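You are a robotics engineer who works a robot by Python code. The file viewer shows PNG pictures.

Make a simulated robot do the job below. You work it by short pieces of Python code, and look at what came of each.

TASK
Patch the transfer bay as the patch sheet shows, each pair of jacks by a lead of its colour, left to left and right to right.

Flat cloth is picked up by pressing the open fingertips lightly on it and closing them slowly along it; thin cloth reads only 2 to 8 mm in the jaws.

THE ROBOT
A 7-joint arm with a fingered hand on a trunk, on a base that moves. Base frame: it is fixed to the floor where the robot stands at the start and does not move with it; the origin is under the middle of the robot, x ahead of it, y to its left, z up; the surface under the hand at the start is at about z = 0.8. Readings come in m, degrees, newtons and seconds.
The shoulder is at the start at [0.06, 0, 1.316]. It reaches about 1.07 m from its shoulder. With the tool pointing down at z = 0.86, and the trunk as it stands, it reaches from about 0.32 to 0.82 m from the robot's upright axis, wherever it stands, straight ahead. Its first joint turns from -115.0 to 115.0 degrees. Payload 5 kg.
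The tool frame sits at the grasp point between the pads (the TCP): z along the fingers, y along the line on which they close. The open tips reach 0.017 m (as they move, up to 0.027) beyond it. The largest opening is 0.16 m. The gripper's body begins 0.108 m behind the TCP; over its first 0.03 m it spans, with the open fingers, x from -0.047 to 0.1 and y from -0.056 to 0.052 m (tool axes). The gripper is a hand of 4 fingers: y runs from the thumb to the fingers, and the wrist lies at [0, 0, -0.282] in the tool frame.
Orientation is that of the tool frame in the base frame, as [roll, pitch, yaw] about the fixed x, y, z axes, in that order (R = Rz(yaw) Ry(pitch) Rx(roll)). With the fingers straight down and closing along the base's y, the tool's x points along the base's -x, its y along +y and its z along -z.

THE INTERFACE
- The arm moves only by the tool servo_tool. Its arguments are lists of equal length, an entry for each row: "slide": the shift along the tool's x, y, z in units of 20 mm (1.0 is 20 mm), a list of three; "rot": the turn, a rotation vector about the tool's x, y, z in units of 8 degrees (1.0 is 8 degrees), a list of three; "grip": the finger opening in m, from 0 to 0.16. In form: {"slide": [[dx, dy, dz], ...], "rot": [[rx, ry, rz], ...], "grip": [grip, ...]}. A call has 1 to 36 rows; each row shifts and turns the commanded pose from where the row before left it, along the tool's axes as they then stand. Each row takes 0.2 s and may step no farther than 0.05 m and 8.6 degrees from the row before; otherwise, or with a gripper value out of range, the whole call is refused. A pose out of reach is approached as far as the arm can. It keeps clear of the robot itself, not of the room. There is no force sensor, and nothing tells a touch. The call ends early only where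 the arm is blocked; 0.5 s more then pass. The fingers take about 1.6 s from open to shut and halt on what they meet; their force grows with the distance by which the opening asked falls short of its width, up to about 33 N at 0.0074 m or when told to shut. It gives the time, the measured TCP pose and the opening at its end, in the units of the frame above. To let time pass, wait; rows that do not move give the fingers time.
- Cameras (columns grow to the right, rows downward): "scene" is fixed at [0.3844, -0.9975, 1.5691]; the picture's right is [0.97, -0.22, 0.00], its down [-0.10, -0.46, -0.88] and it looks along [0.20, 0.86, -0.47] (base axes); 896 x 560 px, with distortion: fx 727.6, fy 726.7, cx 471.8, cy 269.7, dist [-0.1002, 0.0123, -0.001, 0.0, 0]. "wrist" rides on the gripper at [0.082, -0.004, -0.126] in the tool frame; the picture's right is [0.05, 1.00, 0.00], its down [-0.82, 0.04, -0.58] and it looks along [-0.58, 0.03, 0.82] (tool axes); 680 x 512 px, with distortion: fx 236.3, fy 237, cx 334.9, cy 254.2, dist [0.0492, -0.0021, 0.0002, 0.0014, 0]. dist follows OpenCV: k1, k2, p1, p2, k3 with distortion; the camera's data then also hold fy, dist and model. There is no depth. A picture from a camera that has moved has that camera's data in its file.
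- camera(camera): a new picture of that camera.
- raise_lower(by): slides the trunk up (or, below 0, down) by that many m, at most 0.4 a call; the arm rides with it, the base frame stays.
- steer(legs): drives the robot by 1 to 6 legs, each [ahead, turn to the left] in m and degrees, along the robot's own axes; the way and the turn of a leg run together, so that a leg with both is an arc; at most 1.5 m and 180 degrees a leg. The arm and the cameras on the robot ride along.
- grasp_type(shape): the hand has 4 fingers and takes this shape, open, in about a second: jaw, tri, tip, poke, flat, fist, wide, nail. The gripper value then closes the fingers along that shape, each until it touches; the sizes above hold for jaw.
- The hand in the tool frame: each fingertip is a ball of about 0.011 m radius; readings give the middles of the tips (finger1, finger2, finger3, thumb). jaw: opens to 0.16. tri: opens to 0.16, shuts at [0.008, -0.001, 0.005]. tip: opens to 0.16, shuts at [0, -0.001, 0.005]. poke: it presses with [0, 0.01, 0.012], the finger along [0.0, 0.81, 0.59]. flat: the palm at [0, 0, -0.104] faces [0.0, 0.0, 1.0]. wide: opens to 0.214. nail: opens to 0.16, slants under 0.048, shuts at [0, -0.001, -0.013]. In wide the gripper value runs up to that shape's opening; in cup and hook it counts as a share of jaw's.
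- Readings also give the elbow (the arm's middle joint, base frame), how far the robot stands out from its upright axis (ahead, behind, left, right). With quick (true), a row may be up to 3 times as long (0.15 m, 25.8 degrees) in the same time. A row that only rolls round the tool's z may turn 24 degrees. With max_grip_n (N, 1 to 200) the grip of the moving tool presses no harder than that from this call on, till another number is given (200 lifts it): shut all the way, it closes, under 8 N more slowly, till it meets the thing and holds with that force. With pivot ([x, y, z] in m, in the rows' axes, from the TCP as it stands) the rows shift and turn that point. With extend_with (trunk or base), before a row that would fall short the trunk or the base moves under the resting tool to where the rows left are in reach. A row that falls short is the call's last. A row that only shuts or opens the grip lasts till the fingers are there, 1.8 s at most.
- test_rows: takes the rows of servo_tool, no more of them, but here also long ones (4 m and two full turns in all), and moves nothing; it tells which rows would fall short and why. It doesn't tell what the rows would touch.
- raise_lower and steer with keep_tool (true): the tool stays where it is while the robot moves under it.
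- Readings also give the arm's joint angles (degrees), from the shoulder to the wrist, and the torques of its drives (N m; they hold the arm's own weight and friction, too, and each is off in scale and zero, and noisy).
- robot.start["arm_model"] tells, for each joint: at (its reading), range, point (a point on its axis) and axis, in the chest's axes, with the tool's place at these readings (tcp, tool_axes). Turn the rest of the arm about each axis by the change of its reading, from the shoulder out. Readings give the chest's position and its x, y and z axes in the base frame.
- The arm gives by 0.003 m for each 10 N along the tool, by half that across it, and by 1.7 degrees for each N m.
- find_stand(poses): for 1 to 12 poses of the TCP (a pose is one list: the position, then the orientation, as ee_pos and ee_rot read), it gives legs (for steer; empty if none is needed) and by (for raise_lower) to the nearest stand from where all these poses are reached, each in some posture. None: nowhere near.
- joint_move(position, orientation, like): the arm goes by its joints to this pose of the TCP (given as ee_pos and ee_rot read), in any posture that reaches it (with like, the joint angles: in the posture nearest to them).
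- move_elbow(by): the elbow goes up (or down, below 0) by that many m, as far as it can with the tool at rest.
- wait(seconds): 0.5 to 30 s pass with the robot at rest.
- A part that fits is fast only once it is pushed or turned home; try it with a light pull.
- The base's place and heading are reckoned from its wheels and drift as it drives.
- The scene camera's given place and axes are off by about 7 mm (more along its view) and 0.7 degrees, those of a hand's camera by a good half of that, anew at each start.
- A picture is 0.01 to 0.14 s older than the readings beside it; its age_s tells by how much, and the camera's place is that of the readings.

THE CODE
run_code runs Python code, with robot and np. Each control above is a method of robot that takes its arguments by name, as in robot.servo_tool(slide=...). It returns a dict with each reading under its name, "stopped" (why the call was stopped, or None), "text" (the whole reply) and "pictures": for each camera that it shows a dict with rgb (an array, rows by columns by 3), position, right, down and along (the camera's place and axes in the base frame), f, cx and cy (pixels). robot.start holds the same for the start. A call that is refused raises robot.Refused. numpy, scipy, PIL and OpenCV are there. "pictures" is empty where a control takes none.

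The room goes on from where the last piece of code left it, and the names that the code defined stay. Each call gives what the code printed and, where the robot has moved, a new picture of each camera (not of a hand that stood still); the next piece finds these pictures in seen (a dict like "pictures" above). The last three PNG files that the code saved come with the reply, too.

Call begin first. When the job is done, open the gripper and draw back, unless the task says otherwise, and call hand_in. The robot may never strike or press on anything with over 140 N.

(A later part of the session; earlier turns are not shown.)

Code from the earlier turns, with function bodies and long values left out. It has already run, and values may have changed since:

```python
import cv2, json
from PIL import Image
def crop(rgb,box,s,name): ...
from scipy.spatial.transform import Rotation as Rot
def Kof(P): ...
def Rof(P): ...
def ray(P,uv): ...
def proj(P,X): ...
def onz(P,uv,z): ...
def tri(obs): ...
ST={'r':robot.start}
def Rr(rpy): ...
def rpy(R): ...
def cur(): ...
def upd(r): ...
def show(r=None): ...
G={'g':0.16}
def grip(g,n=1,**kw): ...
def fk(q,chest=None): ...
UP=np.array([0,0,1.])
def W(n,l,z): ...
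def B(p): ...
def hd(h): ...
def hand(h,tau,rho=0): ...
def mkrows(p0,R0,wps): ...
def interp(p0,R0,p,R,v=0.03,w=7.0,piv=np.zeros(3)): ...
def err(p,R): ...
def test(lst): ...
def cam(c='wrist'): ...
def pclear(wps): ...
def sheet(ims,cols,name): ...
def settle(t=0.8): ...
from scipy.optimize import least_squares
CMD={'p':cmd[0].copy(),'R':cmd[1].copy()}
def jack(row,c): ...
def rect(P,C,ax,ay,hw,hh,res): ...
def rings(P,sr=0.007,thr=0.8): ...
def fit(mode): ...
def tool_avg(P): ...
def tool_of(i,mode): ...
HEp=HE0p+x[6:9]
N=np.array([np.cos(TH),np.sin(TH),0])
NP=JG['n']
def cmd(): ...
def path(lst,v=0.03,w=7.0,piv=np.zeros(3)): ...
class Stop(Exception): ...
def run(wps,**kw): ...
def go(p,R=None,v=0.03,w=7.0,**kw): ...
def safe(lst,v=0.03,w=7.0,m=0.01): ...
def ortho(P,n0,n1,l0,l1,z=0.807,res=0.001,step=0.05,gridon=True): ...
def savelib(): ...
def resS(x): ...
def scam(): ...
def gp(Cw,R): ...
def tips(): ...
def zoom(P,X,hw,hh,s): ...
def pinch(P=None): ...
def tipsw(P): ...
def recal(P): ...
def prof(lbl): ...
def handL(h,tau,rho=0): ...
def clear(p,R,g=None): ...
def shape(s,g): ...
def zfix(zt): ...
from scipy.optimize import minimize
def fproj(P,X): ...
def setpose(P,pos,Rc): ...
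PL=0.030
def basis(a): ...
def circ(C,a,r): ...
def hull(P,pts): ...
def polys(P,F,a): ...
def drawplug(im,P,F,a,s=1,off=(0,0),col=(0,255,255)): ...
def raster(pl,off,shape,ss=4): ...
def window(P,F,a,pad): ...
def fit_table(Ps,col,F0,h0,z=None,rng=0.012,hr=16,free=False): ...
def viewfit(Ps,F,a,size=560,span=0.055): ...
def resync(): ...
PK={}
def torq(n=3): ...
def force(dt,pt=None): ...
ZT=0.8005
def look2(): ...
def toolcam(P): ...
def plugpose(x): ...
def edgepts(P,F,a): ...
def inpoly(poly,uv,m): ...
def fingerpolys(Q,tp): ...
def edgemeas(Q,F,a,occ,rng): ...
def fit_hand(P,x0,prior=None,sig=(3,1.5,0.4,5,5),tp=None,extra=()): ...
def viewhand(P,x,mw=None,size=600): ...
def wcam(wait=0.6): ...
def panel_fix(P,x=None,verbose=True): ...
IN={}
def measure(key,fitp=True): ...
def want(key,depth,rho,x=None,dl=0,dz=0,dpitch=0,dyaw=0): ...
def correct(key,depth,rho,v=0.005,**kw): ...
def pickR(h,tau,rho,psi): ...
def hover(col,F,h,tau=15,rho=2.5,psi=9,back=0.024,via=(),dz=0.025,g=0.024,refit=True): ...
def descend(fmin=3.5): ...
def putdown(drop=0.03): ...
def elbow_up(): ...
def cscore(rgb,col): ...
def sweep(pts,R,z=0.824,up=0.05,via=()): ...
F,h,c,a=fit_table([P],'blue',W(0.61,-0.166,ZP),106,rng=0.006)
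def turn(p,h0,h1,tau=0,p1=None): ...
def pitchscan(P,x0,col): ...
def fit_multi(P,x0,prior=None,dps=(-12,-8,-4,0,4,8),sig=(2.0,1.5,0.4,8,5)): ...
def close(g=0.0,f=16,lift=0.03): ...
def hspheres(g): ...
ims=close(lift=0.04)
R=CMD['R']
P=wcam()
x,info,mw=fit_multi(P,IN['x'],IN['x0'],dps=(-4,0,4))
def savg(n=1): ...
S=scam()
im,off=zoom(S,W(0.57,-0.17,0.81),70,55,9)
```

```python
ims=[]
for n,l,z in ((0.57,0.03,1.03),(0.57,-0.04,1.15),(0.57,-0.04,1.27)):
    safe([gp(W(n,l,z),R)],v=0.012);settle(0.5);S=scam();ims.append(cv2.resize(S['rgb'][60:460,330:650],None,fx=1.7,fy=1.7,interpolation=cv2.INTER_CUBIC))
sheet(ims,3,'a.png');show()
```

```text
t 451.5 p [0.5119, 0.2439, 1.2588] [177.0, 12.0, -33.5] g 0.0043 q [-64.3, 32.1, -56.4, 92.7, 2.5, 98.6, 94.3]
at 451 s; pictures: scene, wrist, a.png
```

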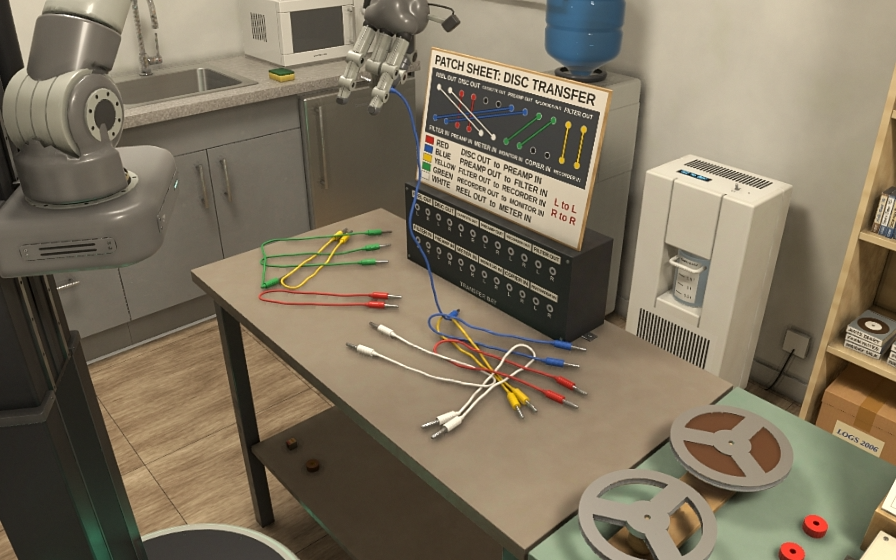

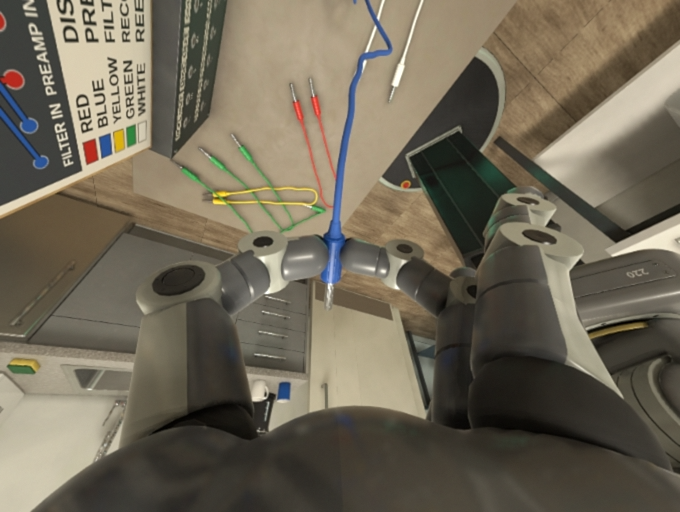

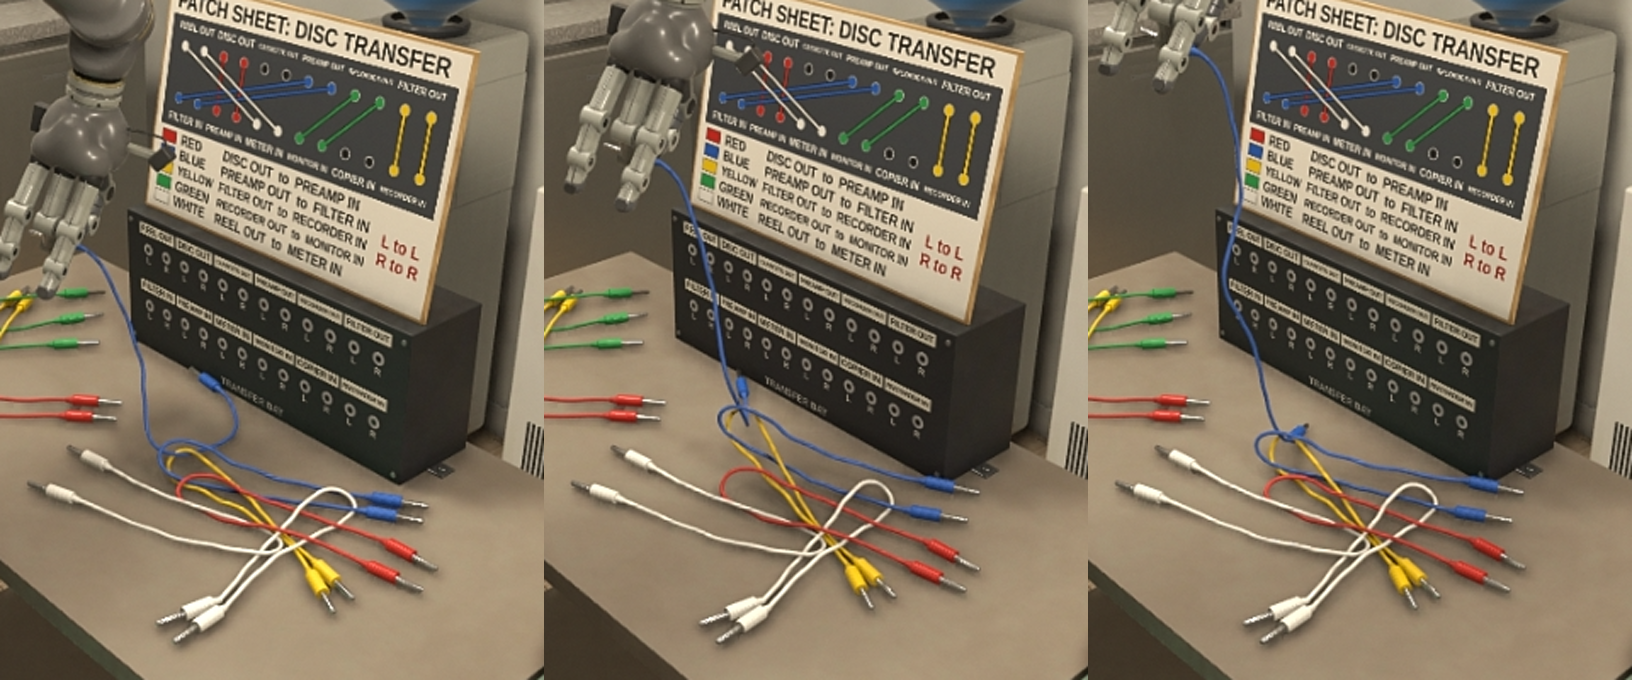

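```python
ims=[]
for n,l,z in ((0.57,-0.05,1.32),(0.57,-0.05,1.37),(0.56,-0.04,1.43)):
    safe([gp(W(n,l,z),R)],v=0.01);settle(0.5);S=scam();ims.append(cv2.resize(S['rgb'][220:460,330:650],None,fx=1.8,fy=1.8,interpolation=cv2.INTER_CUBIC))
sheet(ims,3,'a.png');show()
```

```text
t 458.5 p [0.503, 0.237, 1.4181] [177.0, 12.0, -33.6] g 0.0035 q [-62.6, 24.2, -56.1, 76.6, -17.9, 124.9, 88.7]
at 459 s; pictures: scene, wrist, a.png
```

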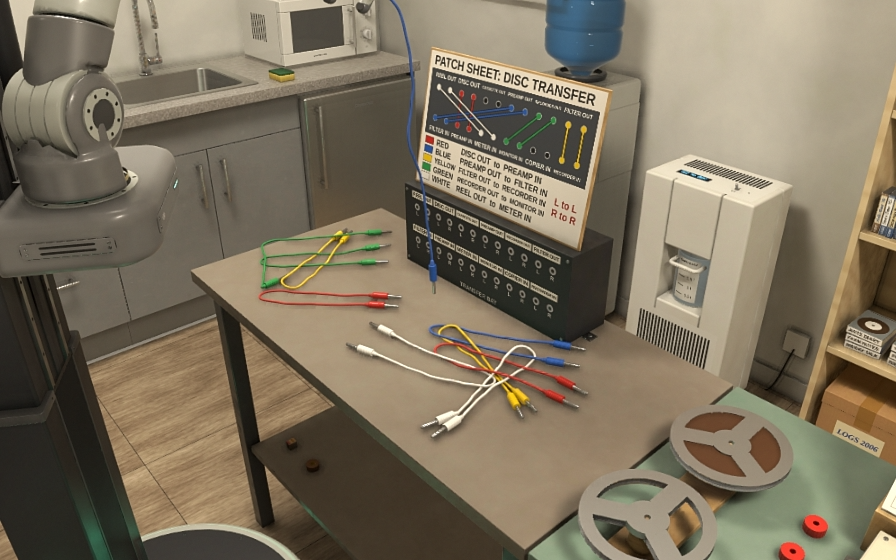

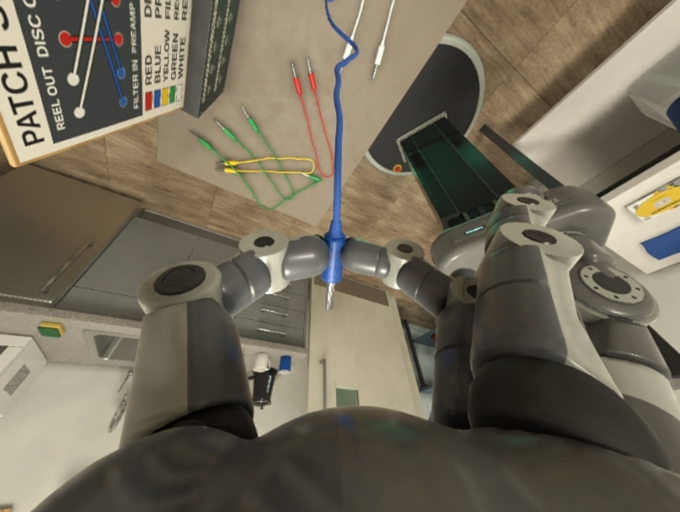

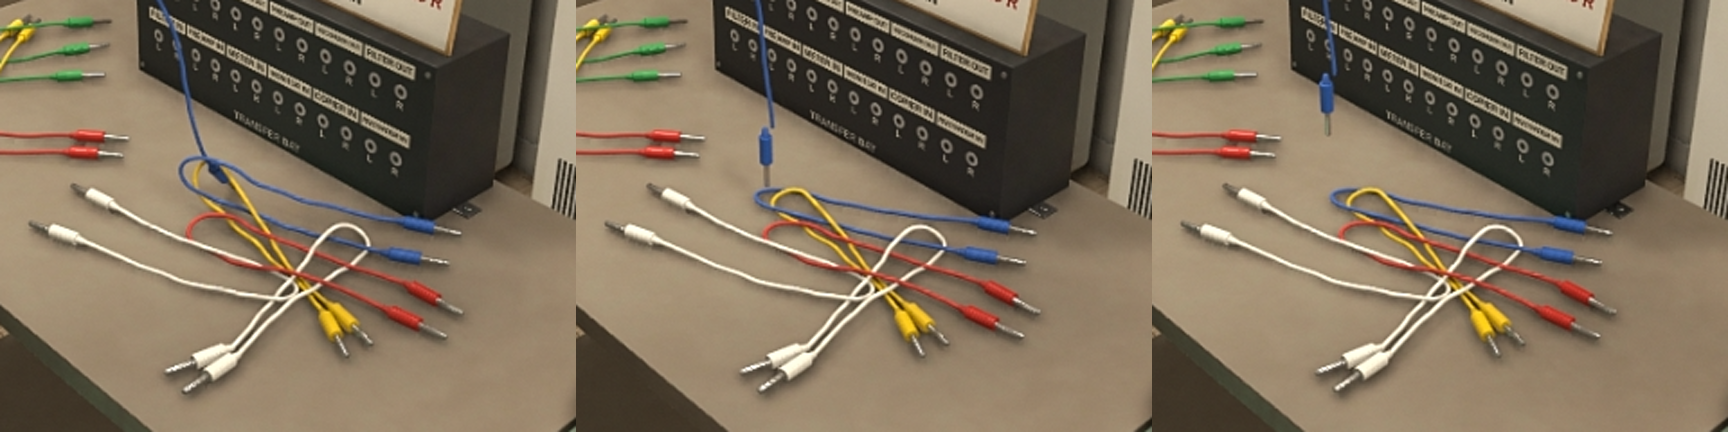

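```python
settle(1.5);S=scam();a1=cv2.resize(S['rgb'][230:305,405:465],None,fx=10,fy=10,interpolation=cv2.INTER_CUBIC)
a2=cv2.resize(S['rgb'][245:320,240:300],None,fx=10,fy=10,interpolation=cv2.INTER_CUBIC)
sheet([a1,a2],2,'a.png')
```

```text
at 464 s; pictures: scene, wrist, a.png
```

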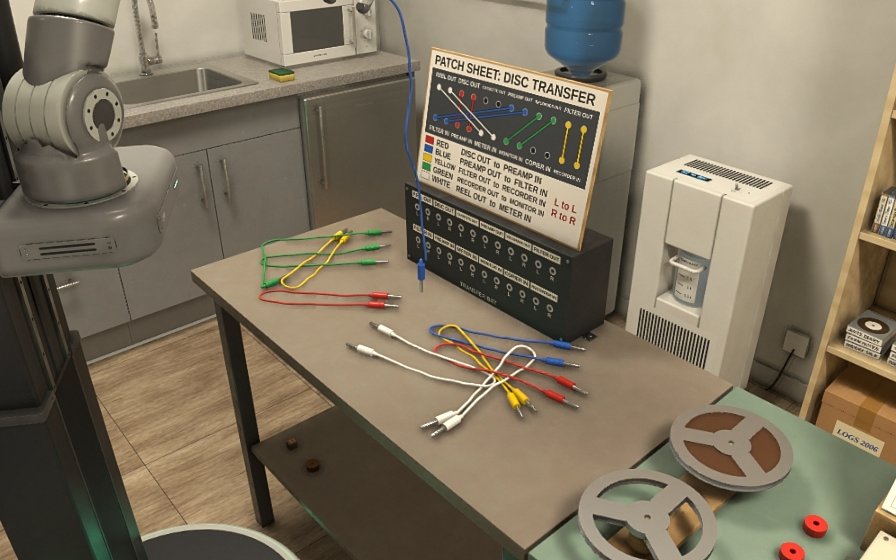

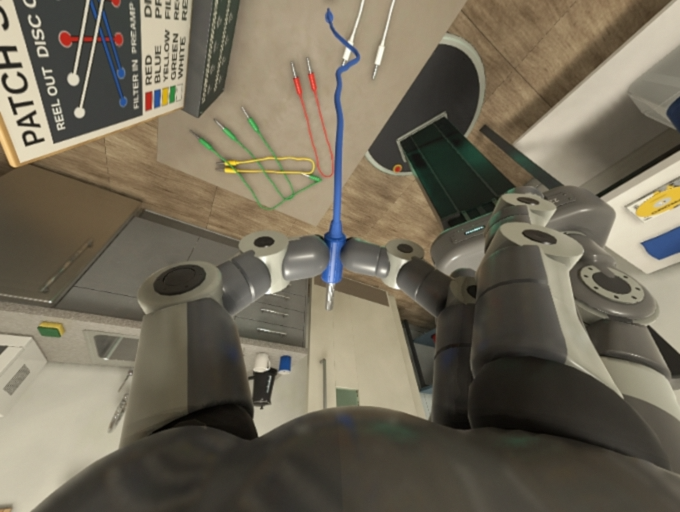

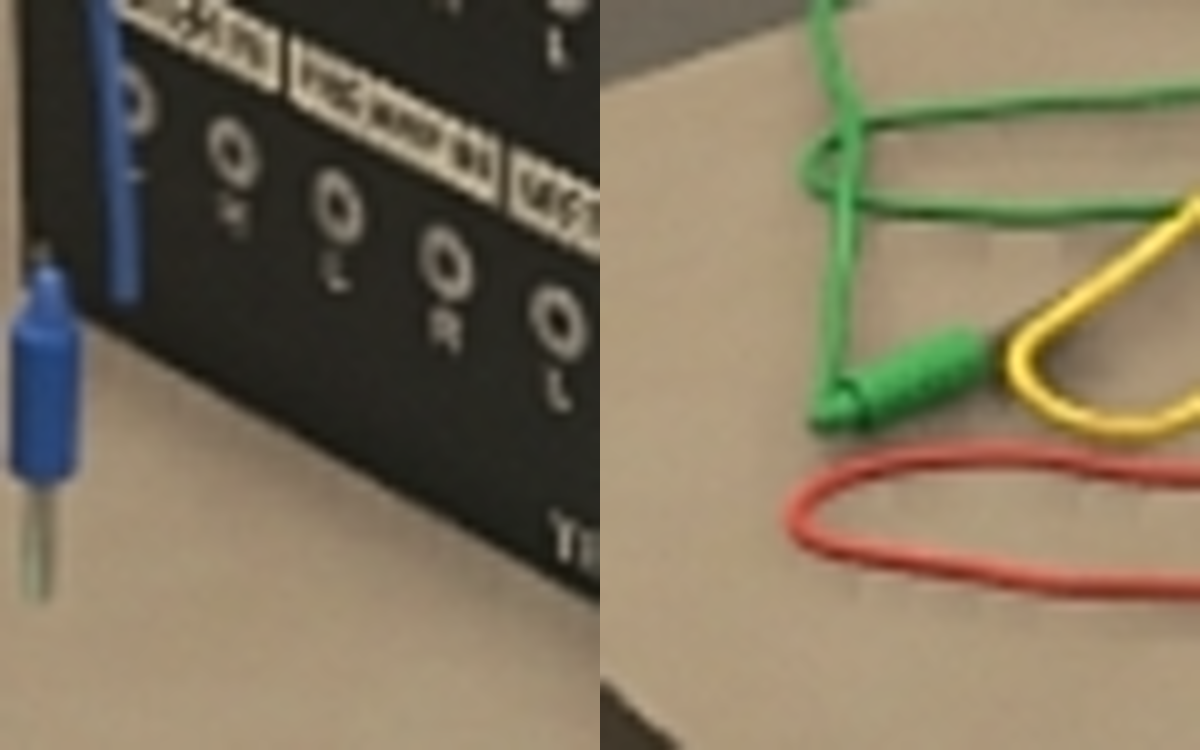

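```python
def smooth(lst,T,piv=np.zeros(3)):
    # dense path re-timed with an ease in/out
    p0,R0=cmd();w=[(p0,R0)]+path(lst,v=0.002,w=0.5,piv=piv);n=int(T/0.2);s=(1-np.cos(np.pi*np.arange(1,n+1)/n))/2*(len(w)-1)
    out=[]
    for u in s:
        i=min(int(u),len(w)-2);f=u-i;(pa,Ra),(pb,Rb)=w[i],w[i+1]
        out.append((pa+(pb-pa)*f,Ra@Rot.from_rotvec(Rot.from_matrix(Ra.T@Rb).as_rotvec()*f).as_matrix()))
    return out
def glide(lst,T,piv=np.zeros(3),m=0.01):
    wps=smooth(lst,T,piv);t=test(lst);c=pclear(wps)
    if not t.startswith('every') or c[0]<m: raise Stop(str(c)+t)
    return run(wps)
def hangpose(n,l,z,h,tau=10): return gp(W(n,l,z)+hd(h)*0.075,handL(h,tau))
HP=np.array([0.075,0,0])
glide([hangpose(0.55,-0.09,1.43,-200),hangpose(0.52,-0.06,1.43,-160),hangpose(0.5,-0.03,1.43,-120)],7,piv=HP)
glide([hangpose(0.47,0.0,1.43,-80),hangpose(0.44,0.04,1.43,-40),hangpose(0.41,0.08,1.43,0)],7,piv=HP)
print(elbow_up());settle(2)
def hangtip(n=6):
    out=[]
    for i in range(n):
        settle(0.5);out.append((wcam(0),scam()))
    return out
Hs=hangtip(3);show();sheet([S['rgb'][100:400,200:450] for P,S in Hs]+[P['rgb'][0:300,210:460] for P,S in Hs],6,'a.png')
```

```text
[0.0863, -0.0263, 1.7042]
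t 485.7 p [0.3799, 0.3047, 1.4173] [179.9, 10.4, -150.2] g 0.003 q [-88.1, -8.2, -38.3, 103.5, -34.3, 87.0, -93.7]
at 486 s; pictures: scene, wrist, a.png
```

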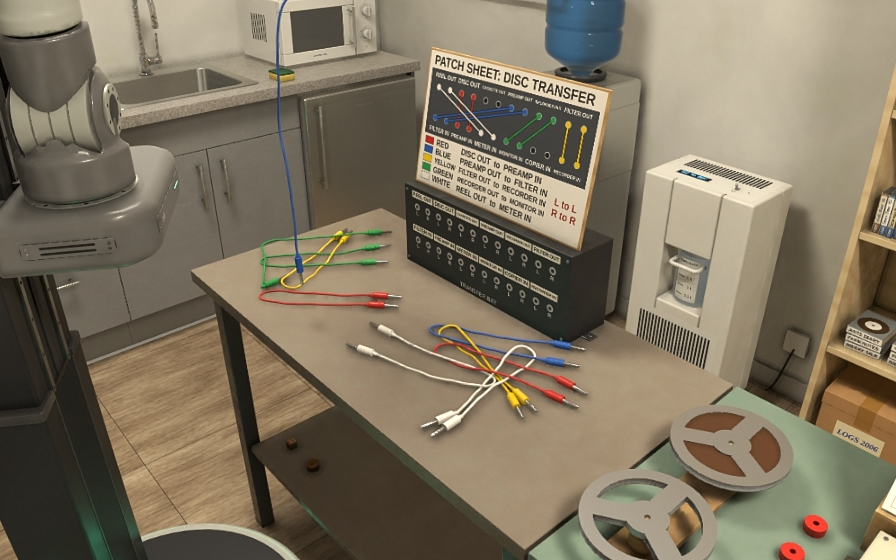

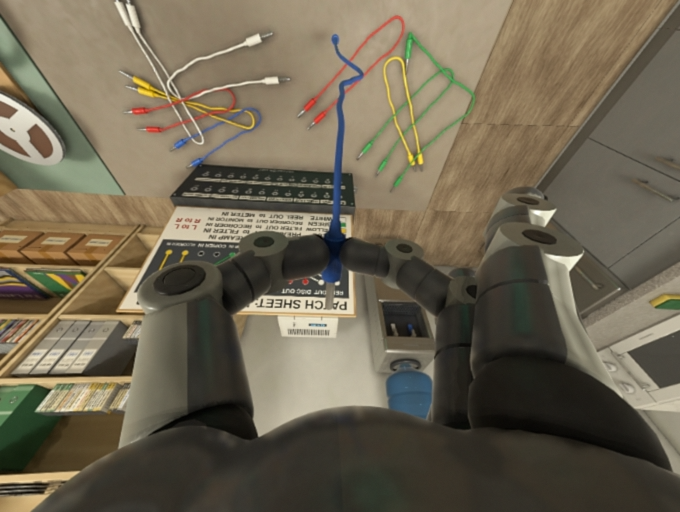

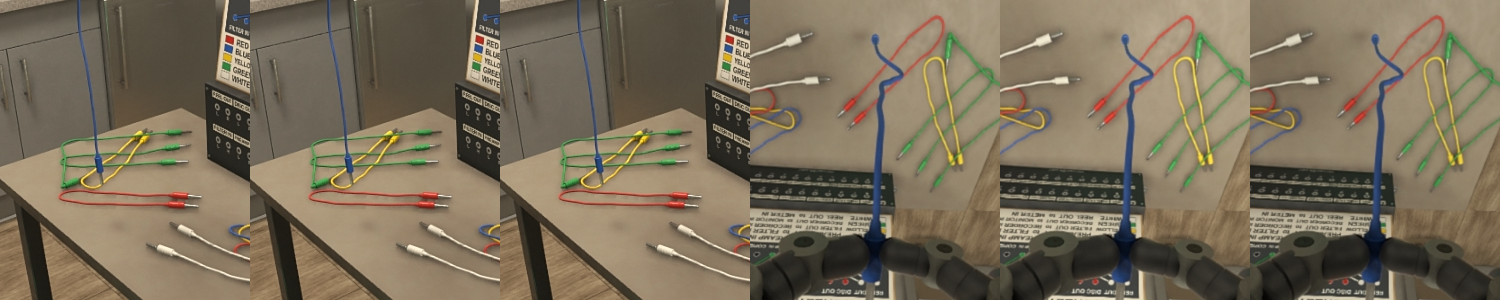

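```python
P,S=Hs[-1];X,e=tri([(S,(301,286)),(P,(335,37))]);print(B(X),e)
off=B(pinch(P)-X);print(off)
tp=np.array([0.385,0.075,ZT+0.004]);c=tp+off;R=handL(0,10)
glide([gp(W(*c)+UP*0.03,R)],2.5);settle(1.0)
lst=[gp(W(*c),R),gp(W(c[0]+0.045,c[1]+0.02,c[2]-0.04),R),gp(W(c[0]+0.08,c[1]+0.09,c[2]-0.15),R),gp(W(0.6,0.19,1.05),R),gp(W(0.64,0.12,0.93),R),gp(W(0.66,0.035,0.86),handL(0,3))]
safe(lst,v=0.012);show();print(ST['r']['elbow'])
Image.fromarray(ortho(scam(),0.3,0.8,-0.2,0.42,res=0.0008)).save('a.png')
```

```text
[0.4233 0.0701 0.8755] [array([ 0.3, -0. ]), array([ 0.1, -0.3])]
[0.0544 0.0045 0.5548]
t 502.3 p [0.5558, 0.3539, 0.8467] [179.7, 3.2, -150.1] g 0.003 q [-45.4, 64.8, -13.6, 86.8, 17.8, 32.5, -111.3]
[0.3245, 0.2533, 1.4438]
at 503 s; pictures: scene, wrist, a.png
```

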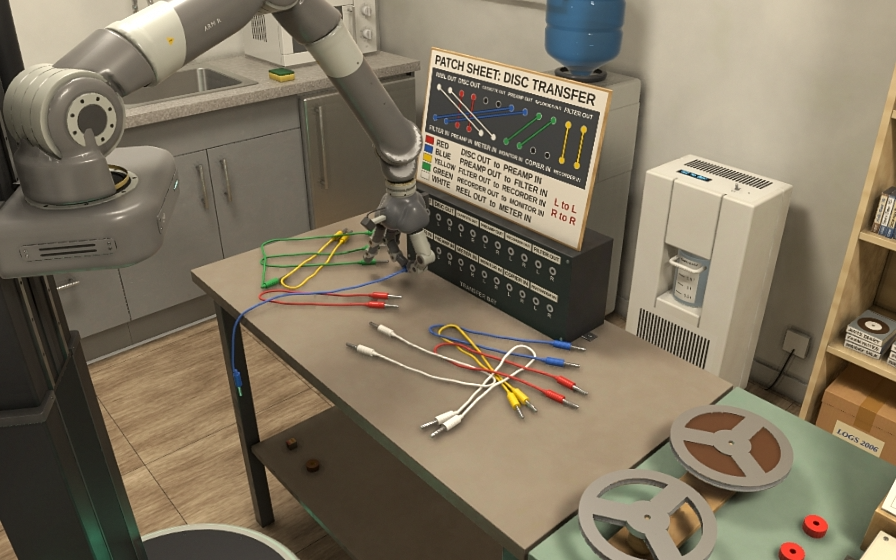

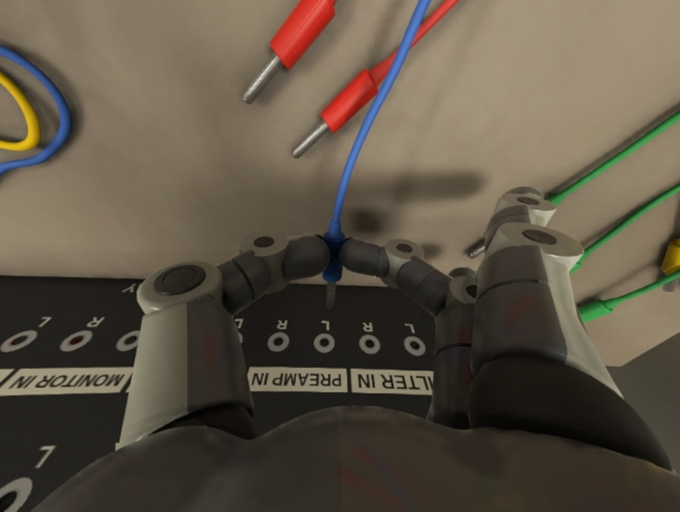

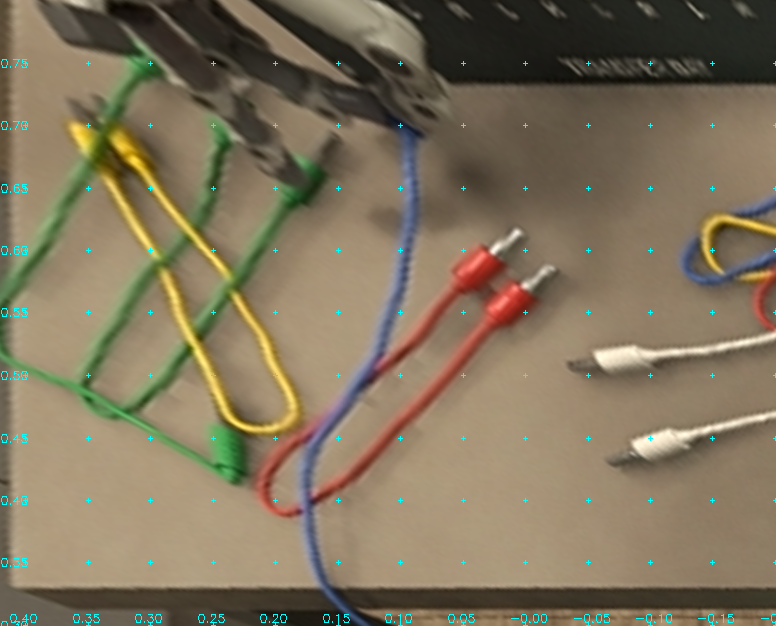

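```python
R=handL(0,10)
safe([gp(W(0.62,0.08,0.95),R),gp(W(0.52,0.12,1.15),R),gp(W(0.47,0.13,1.3),R),gp(W(0.46,0.14,1.40),R)],v=0.01);settle(1);S1=scam()
glide([gp(W(0.44,0.29,1.39),R)],4.5);settle(3);P=wcam();S=scam();show();print(ST['r']['elbow'])
sheet([Q['rgb'][100:400,150:450] for Q in (S1,S)],2,'a.png')
```

```text
t 528.7 p [0.2381, 0.4627, 1.3793] [179.9, 10.2, -150.1] g 0.003 q [-95.3, 4.0, -23.4, 98.5, -29.6, 83.4, -70.4]
[0.0709, 0.068, 1.7005]
at 529 s; pictures: scene, wrist, a.png
```

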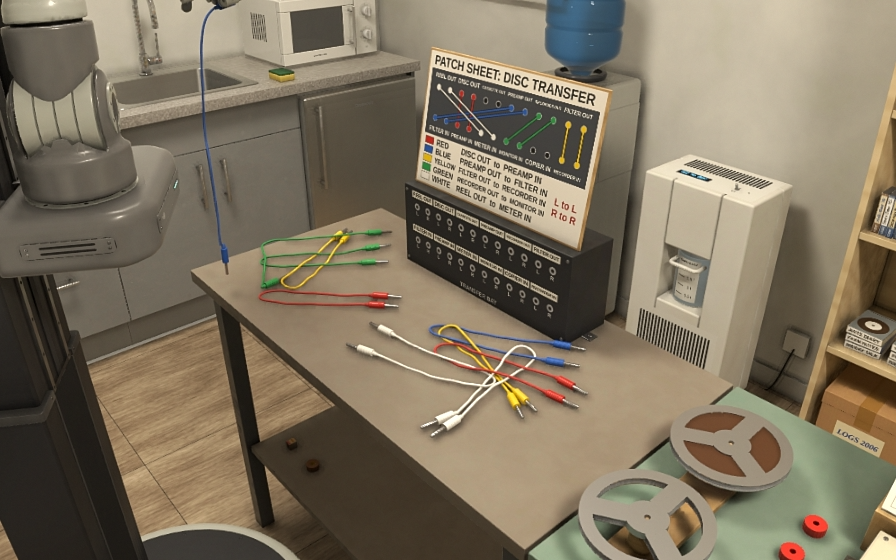

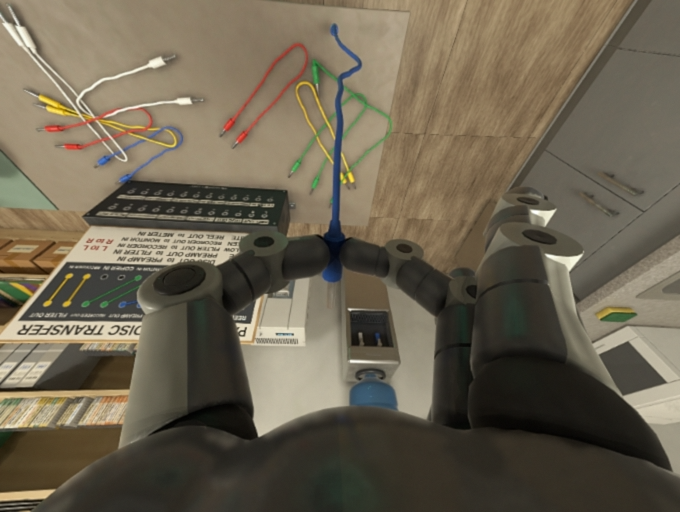

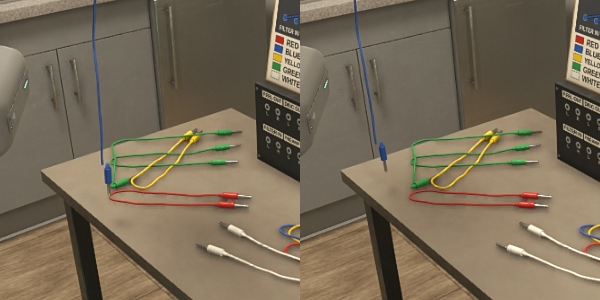

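```python
R=handL(0,10)
go(*gp(W(0.44,0.29,1.353),R),v=0.005);settle(1.5)
safe([gp(W(0.44,0.22,1.335),R),gp(W(0.435,0.12,1.25),R),gp(W(0.48,0.06,1.18),R)],v=0.01);S1=scam()
safe([gp(W(0.58,0.07,1.07),R),gp(W(0.645,0.09,0.98),R)],v=0.01);S2=scam();show();print(ST['r']['elbow'])
sheet([ortho(Q,0.3,0.8,-0.1,0.45,res=0.0009) for Q in (S1,S2)],2,'a.png')
```

```text
t 549.5 p [0.5146, 0.3956, 0.967] [179.9, 10.2, -150.1] g 0.003 q [-56.7, 48.2, -19.0, 100.9, 20.6, 28.9, -106.8]
[0.2432, 0.2562, 1.5458]
at 550 s; pictures: scene, wrist, a.png
```

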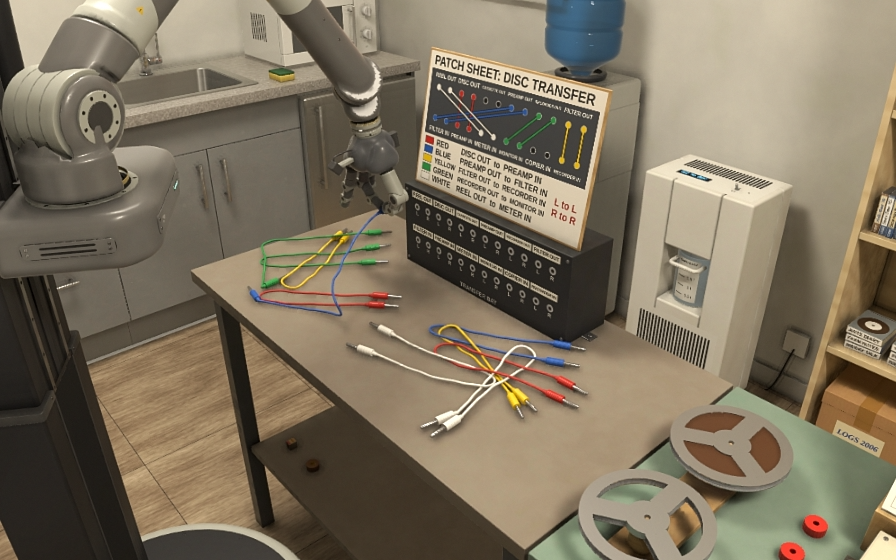

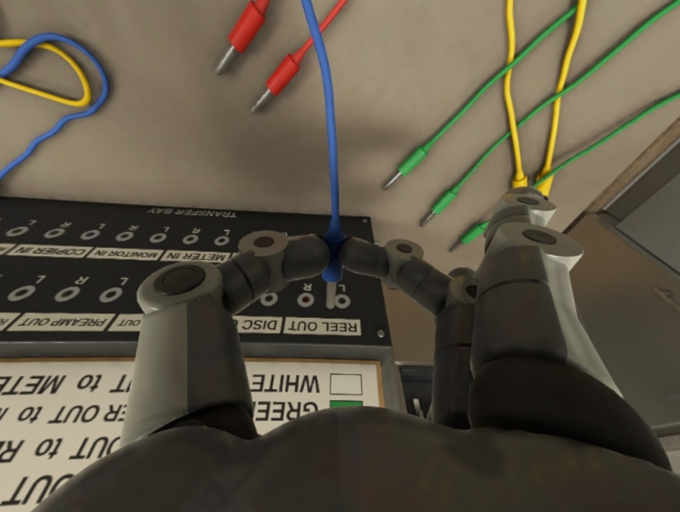

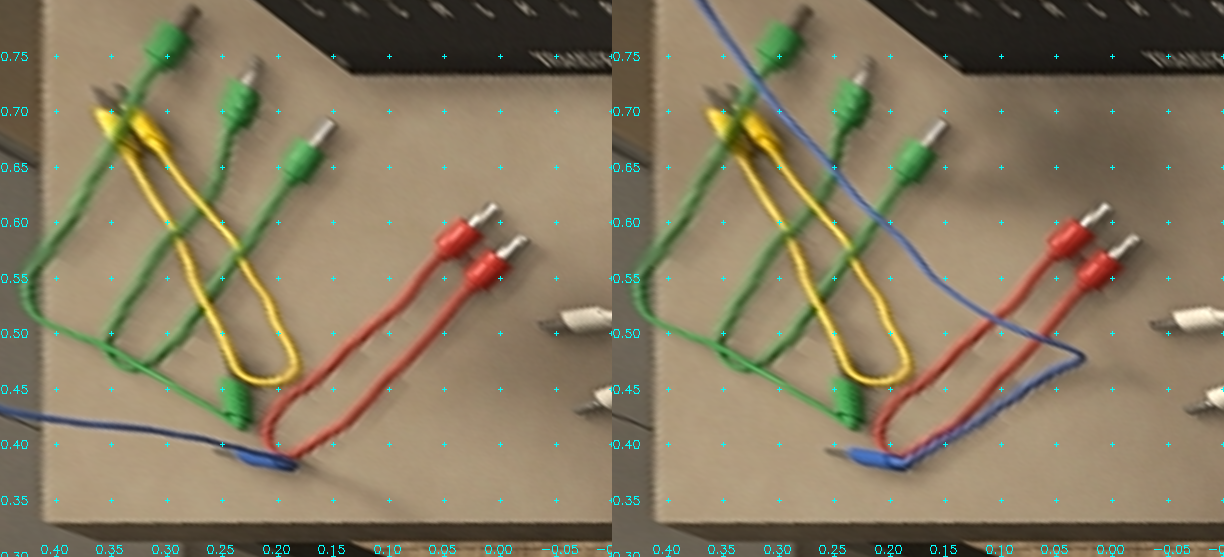

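```python
def calib_hand(key,rho,stand=-0.028,offs=((0,-6),(-12,-2),(-21,-8)),dps=(-12,-8,-4,0,4,8),via=()):
    Ps=[]
    for i,(dl,dz) in enumerate(offs):
        tgt=want(key,stand,rho,dl=dl*0.001,dz=dz*0.001)
        if i==0: safe(list(via)+[tgt],v=0.015,w=5,m=0.004)
        else: go(*tgt,v=0.008)
        Ps.append(wcam(0.6))
    M=dict(Ps[-1]);M['rgb']=np.min([cv2.GaussianBlur(P['rgb'],(0,0),0.4) for P in Ps],0);M.pop('_img',None)
    x,info,mw=fit_multi(M,IN['x'],IN['x0'],dps=dps);IN['x']=x;IN['M']=M;print('x',x.round(2),info,ST['r']['grip_width'])
    im=viewhand(M,x,mw,600);raw=zoom(toolcam(M),plugpose(x)[0]-plugpose(x)[1]*0.008,50,50,6)[0]
    return [im,np.clip(255*(raw/255.)**0.55*1.15,0,255).astype(np.uint8)]
key=('B',1);rho=30;IN['x']=np.array([25,-0.7,6.3,2,-1.0]);IN['x0']=np.array([25.5,-0.5,6.3,4,-1.0])
safe([gp(W(0.645,0.09,0.91),handL(0,6,15))],v=0.012);print(elbow_up())
ims=calib_hand(key,rho);sheet(ims,2,'a.png');show();print(ST['r']['elbow'],clear(*cmd())[:4])
```

```text
[0.3436, 0.1946, 1.4979]
  cands [(40.6, 23.9, 6.0), (39.4, 23.8, 6.5), (39.3, 23.8, 6.2), (39.2, 23.8, 6.3), (27.1, 23.5, -1.4), (19.8, 22.4, -12.1)]
x [23.86 -1.08  6.39  5.95  0.1 ] {0: (4.0, 0.36), 1: (4.0, -0.02), 2: (17.8, -0.12), 3: (11.0, 0.28), 4: (2.0, 0.18), 5: (4.3, -0.1)} 0.0033
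t 556.6 p [0.5243, 0.3916, 0.8534] [149.9, 2.6, -150.2] g 0.0033 q [-18.6, 68.2, 11.0, 85.3, 27.4, 39.6, -140.6]
[0.4112, 0.1256, 1.4252] [(np.float64(0.03346348729214177), 'thk/table'), (np.float64(0.03811932892015208), 'box/bay'), (np.float64(0.04046127297904149), 'body/bay'), (np.float64(0.04300139925758063), 's3k/bay')]
at 557 s; pictures: scene, wrist, a.png
```

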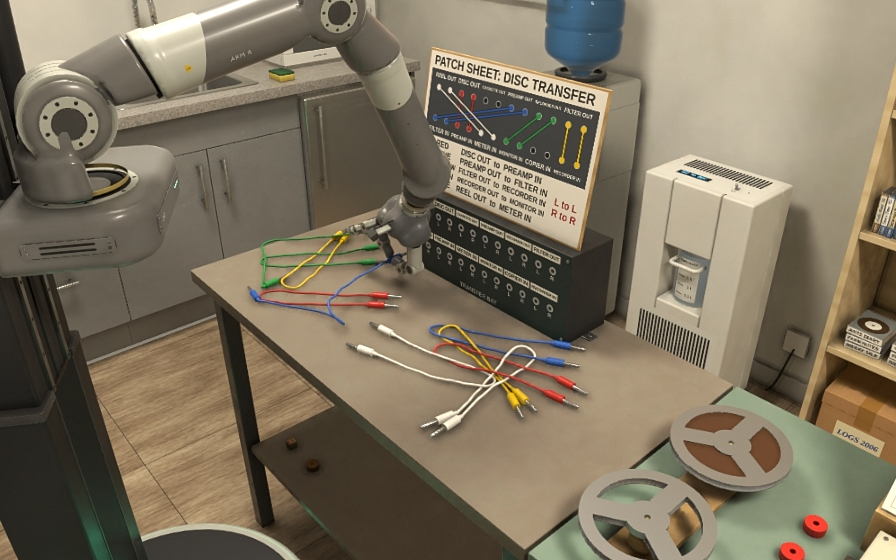

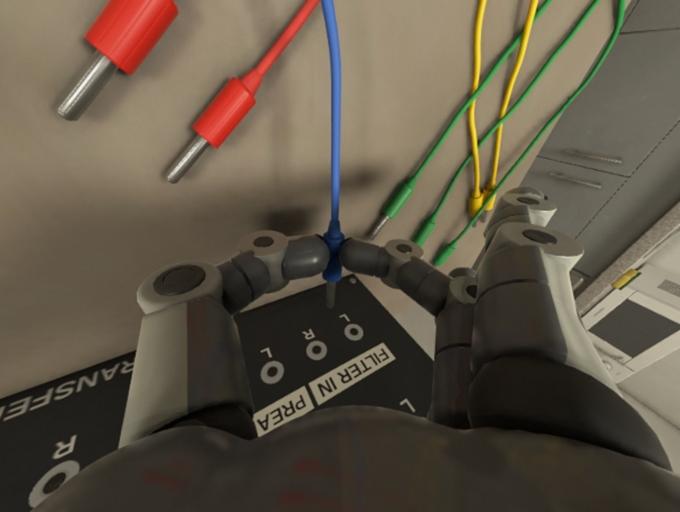

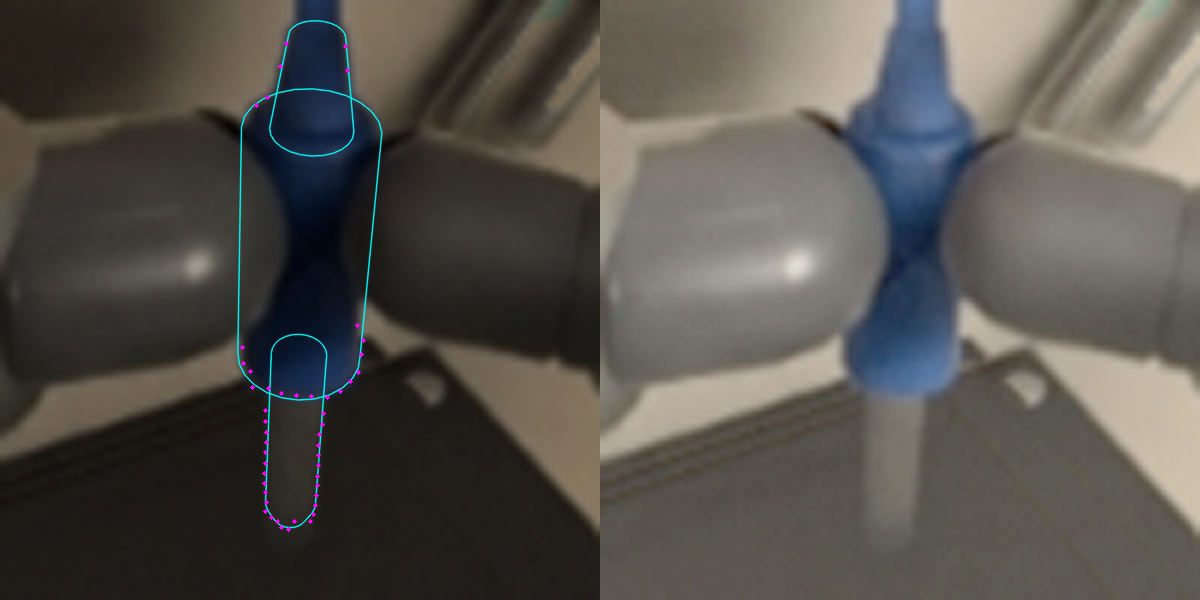

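```python
def aim_bg(key,stand,rho,bl,bz):
    p,R=want(key,stand,rho);F,a=plugpose(IN['x']);T=p+R@(F+a*(PL-0.002));c=p+R@HEp;d=T-c;X=T+d*(NP-T@N)/(d@N)
    return p+(jack(*key)+W(0,bl,bz)-X),R
def gam(im): return np.clip(255*(im/255.)**0.6*1.1,0,255).astype(np.uint8)
def calib_hand(key,rho,stand=-0.02,offs=((-6,25),(-12,29),(-17,27)),dps=(-9,-6,-3,0,3,6),via=()):
    Ps=[]
    for i,(dl,dz) in enumerate(offs):
        tgt=aim_bg(key,stand,rho,dl*0.001,dz*0.001)
        if i==0: safe(list(via)+[tgt],v=0.015,w=5,m=0.004)
        else: go(*tgt,v=0.008)
        Ps.append(wcam(0.6))
    M=dict(Ps[-1]);M['rgb']=np.max([P['rgb'] for P in Ps],0);M.pop('_img',None);IN['Ps']=Ps
    x,info,mw=fit_multi(M,IN['x'],IN['x0'],dps=dps);IN['x']=x;IN['M']=M;print('x',x.round(2),info,ST['r']['grip_width'])
    im=viewhand(M,x,mw,600);raw=zoom(toolcam(M),plugpose(x)[0]-plugpose(x)[1]*0.008,50,50,6)[0]
    return [gam(im),gam(raw)]
IN['x'][3]=2
ims=calib_hand(key,rho);sheet(ims,2,'a.png')
```

```text
cands [(40.6, 23.4, 2.0), (39.5, 23.2, 1.8), (38.6, 23.1, 1.8), (35.0, 24.0, -10.8), (33.6, 23.3, 4.7), (30.4, 26.1, 0.7)]
x [23.39 -1.11  6.54  2.02 -0.18] {0: (5.8, 0.45), 1: (4.0, 0.15), 2: (19.9, 0.2), 3: (9.0, 1.27), 4: (2.0, 0.32), 5: (9.0, -0.03)} 0.0033
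at 561 s; pictures: scene, wrist, a.png
```

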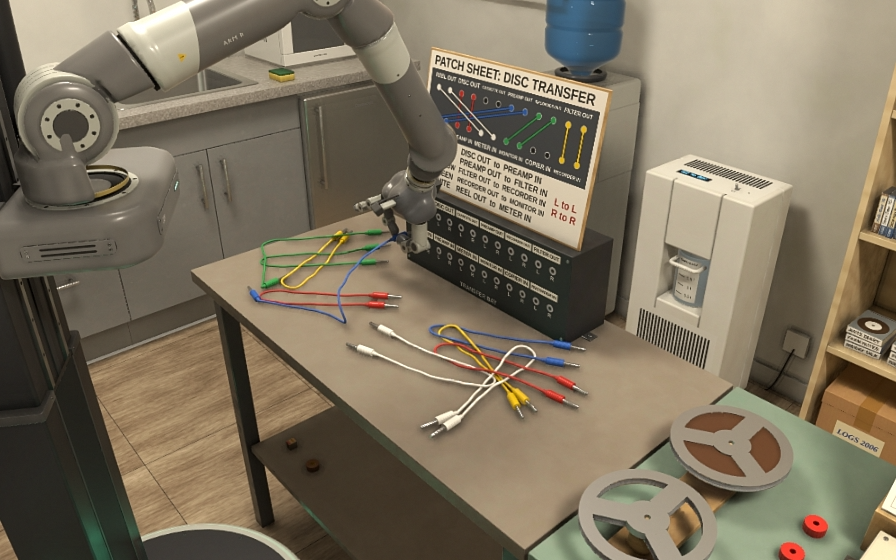

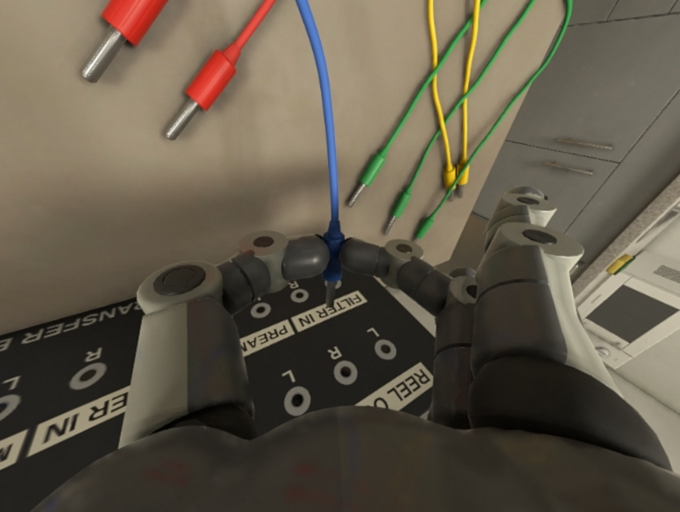

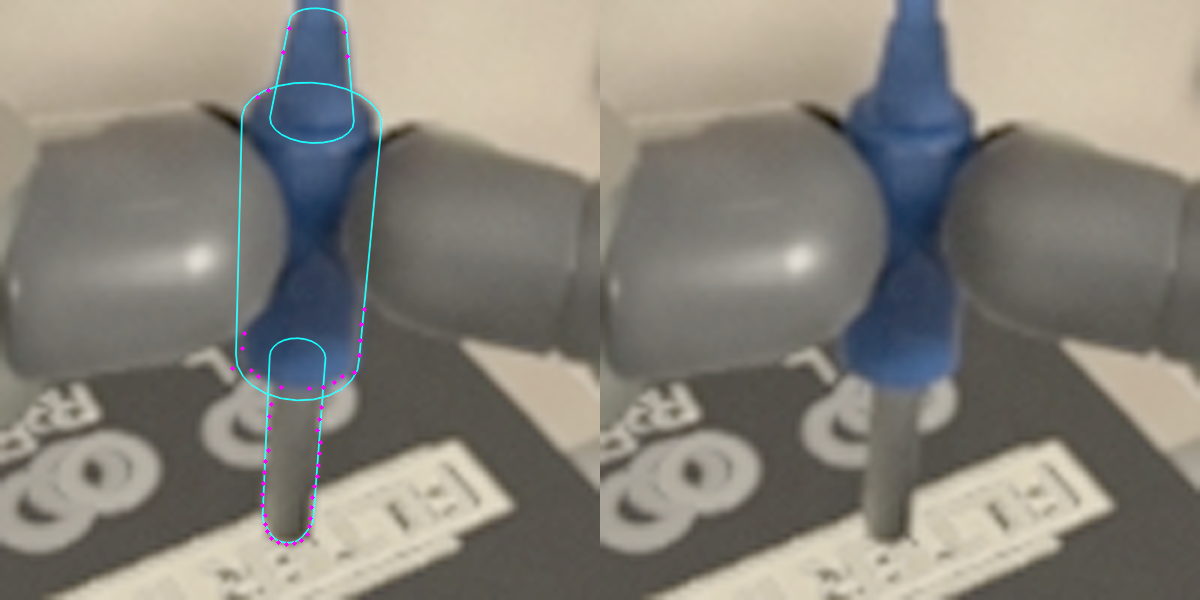

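```python
def fit_two(M,S,tp,tR,x0,prior,sig=(3,1.5,2.5,8,5),stags=(0,2,3,5)):
    Q=toolcam(M);occ=fingerpolys(Q,M['tips']);x=np.array(x0,float);prior=np.array(prior,float)
    Sq=setpose(S,tR.T@(S['position']-tp),tR.T@S['_R']);socc=[hull(Sq,np.vstack([circ(np.array(c),Sq['along'],r) for c,r in (((0,-0.017,-0.014),0.013),((0,-0.043,-0.018),0.017),((0,-0.066,-0.055),0.021))]))]
    for rng in(3,2,1.5,1.5):
        F,a=plugpose(x);m,n,w,tag=edgemeas(Q,F,a,occ,rng);m2,n2,w2,tag2=edgemeas(Sq,F,a,socc,min(rng,1.6));w2=w2*np.isin(tag2,stags)
        def res(x):
            F,a=plugpose(x);return ((fproj(Q,edgepts(Q,F,a)[0][:,0])-m)*n).sum(1),((fproj(Sq,edgepts(Sq,F,a)[0][:,0])-m2)*n2).sum(1)
        def f(x):
            r,r2=res(x);return np.r_[r*w/0.6,r2*w2/0.5,(x-prior)/sig]
        x=least_squares(f,x,loss='soft_l1').x
    r,r2=res(x);inf=lambda r,w,tag:{int(t):(round(float(w[tag==t].sum()),1),round(float(np.average(r[tag==t],weights=w[tag==t]+1e-9)),2)) for t in range(6) if w[tag==t].sum()>0.5}
    F,a=plugpose(x);im,off=zoom(Sq,F,25,25,12);raw=im.copy();drawplug(im,Sq,F,a,12,off)
    for u,ww in zip(m2,w2):
        if ww>0.3: cv2.circle(im,tuple(np.round((u-off+0.5)*12-0.5).astype(int)),2,(255,0,255),-1)
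    return x,inf(r,w,tag),inf(r2,w2,tag2),[viewhand(M,x,(Q,m,w),600),im,raw]
safe([gp(W(0.63,0.07,0.9),handL(-10,3,15)),gp(W(0.60,0.02,0.88),handL(-50,3,5))],v=0.012,w=4)
P=wcam(1.0);S=scam();p,R,ks=panel_fix(P,IN['x'])
SR=0.0067
x,i1,i2,ims=fit_two(IN['M'],S,p,R,IN['x']+[0,0,1,0,0],IN['x']+[0,0,1,0,0]);print(x.round(2),i1,i2,tips()[[1,3]].ravel());sheet(ims,3,'a.png')
```

```text
rings B4 B5 B6 B7 B8 B9 B10 B11  corr [ 0.66  0.33 -1.35] rms 0.06
[22.38 -0.87  7.85 -0.2  -0.38] {0: (4.0, 0.44), 1: (6.0, 0.73), 2: (19.5, 0.11), 3: (11.0, 0.18), 4: (2.0, 1.53), 5: (9.0, -0.04)} {0: (10.0, 0.18), 2: (24.0, 0.66), 3: (4.0, 0.07), 5: (9.0, 0.35)} [ 0.0002  0.012  -0.011   0.     -0.0163 -0.0132]
at 566 s; pictures: scene, wrist, a.png
```

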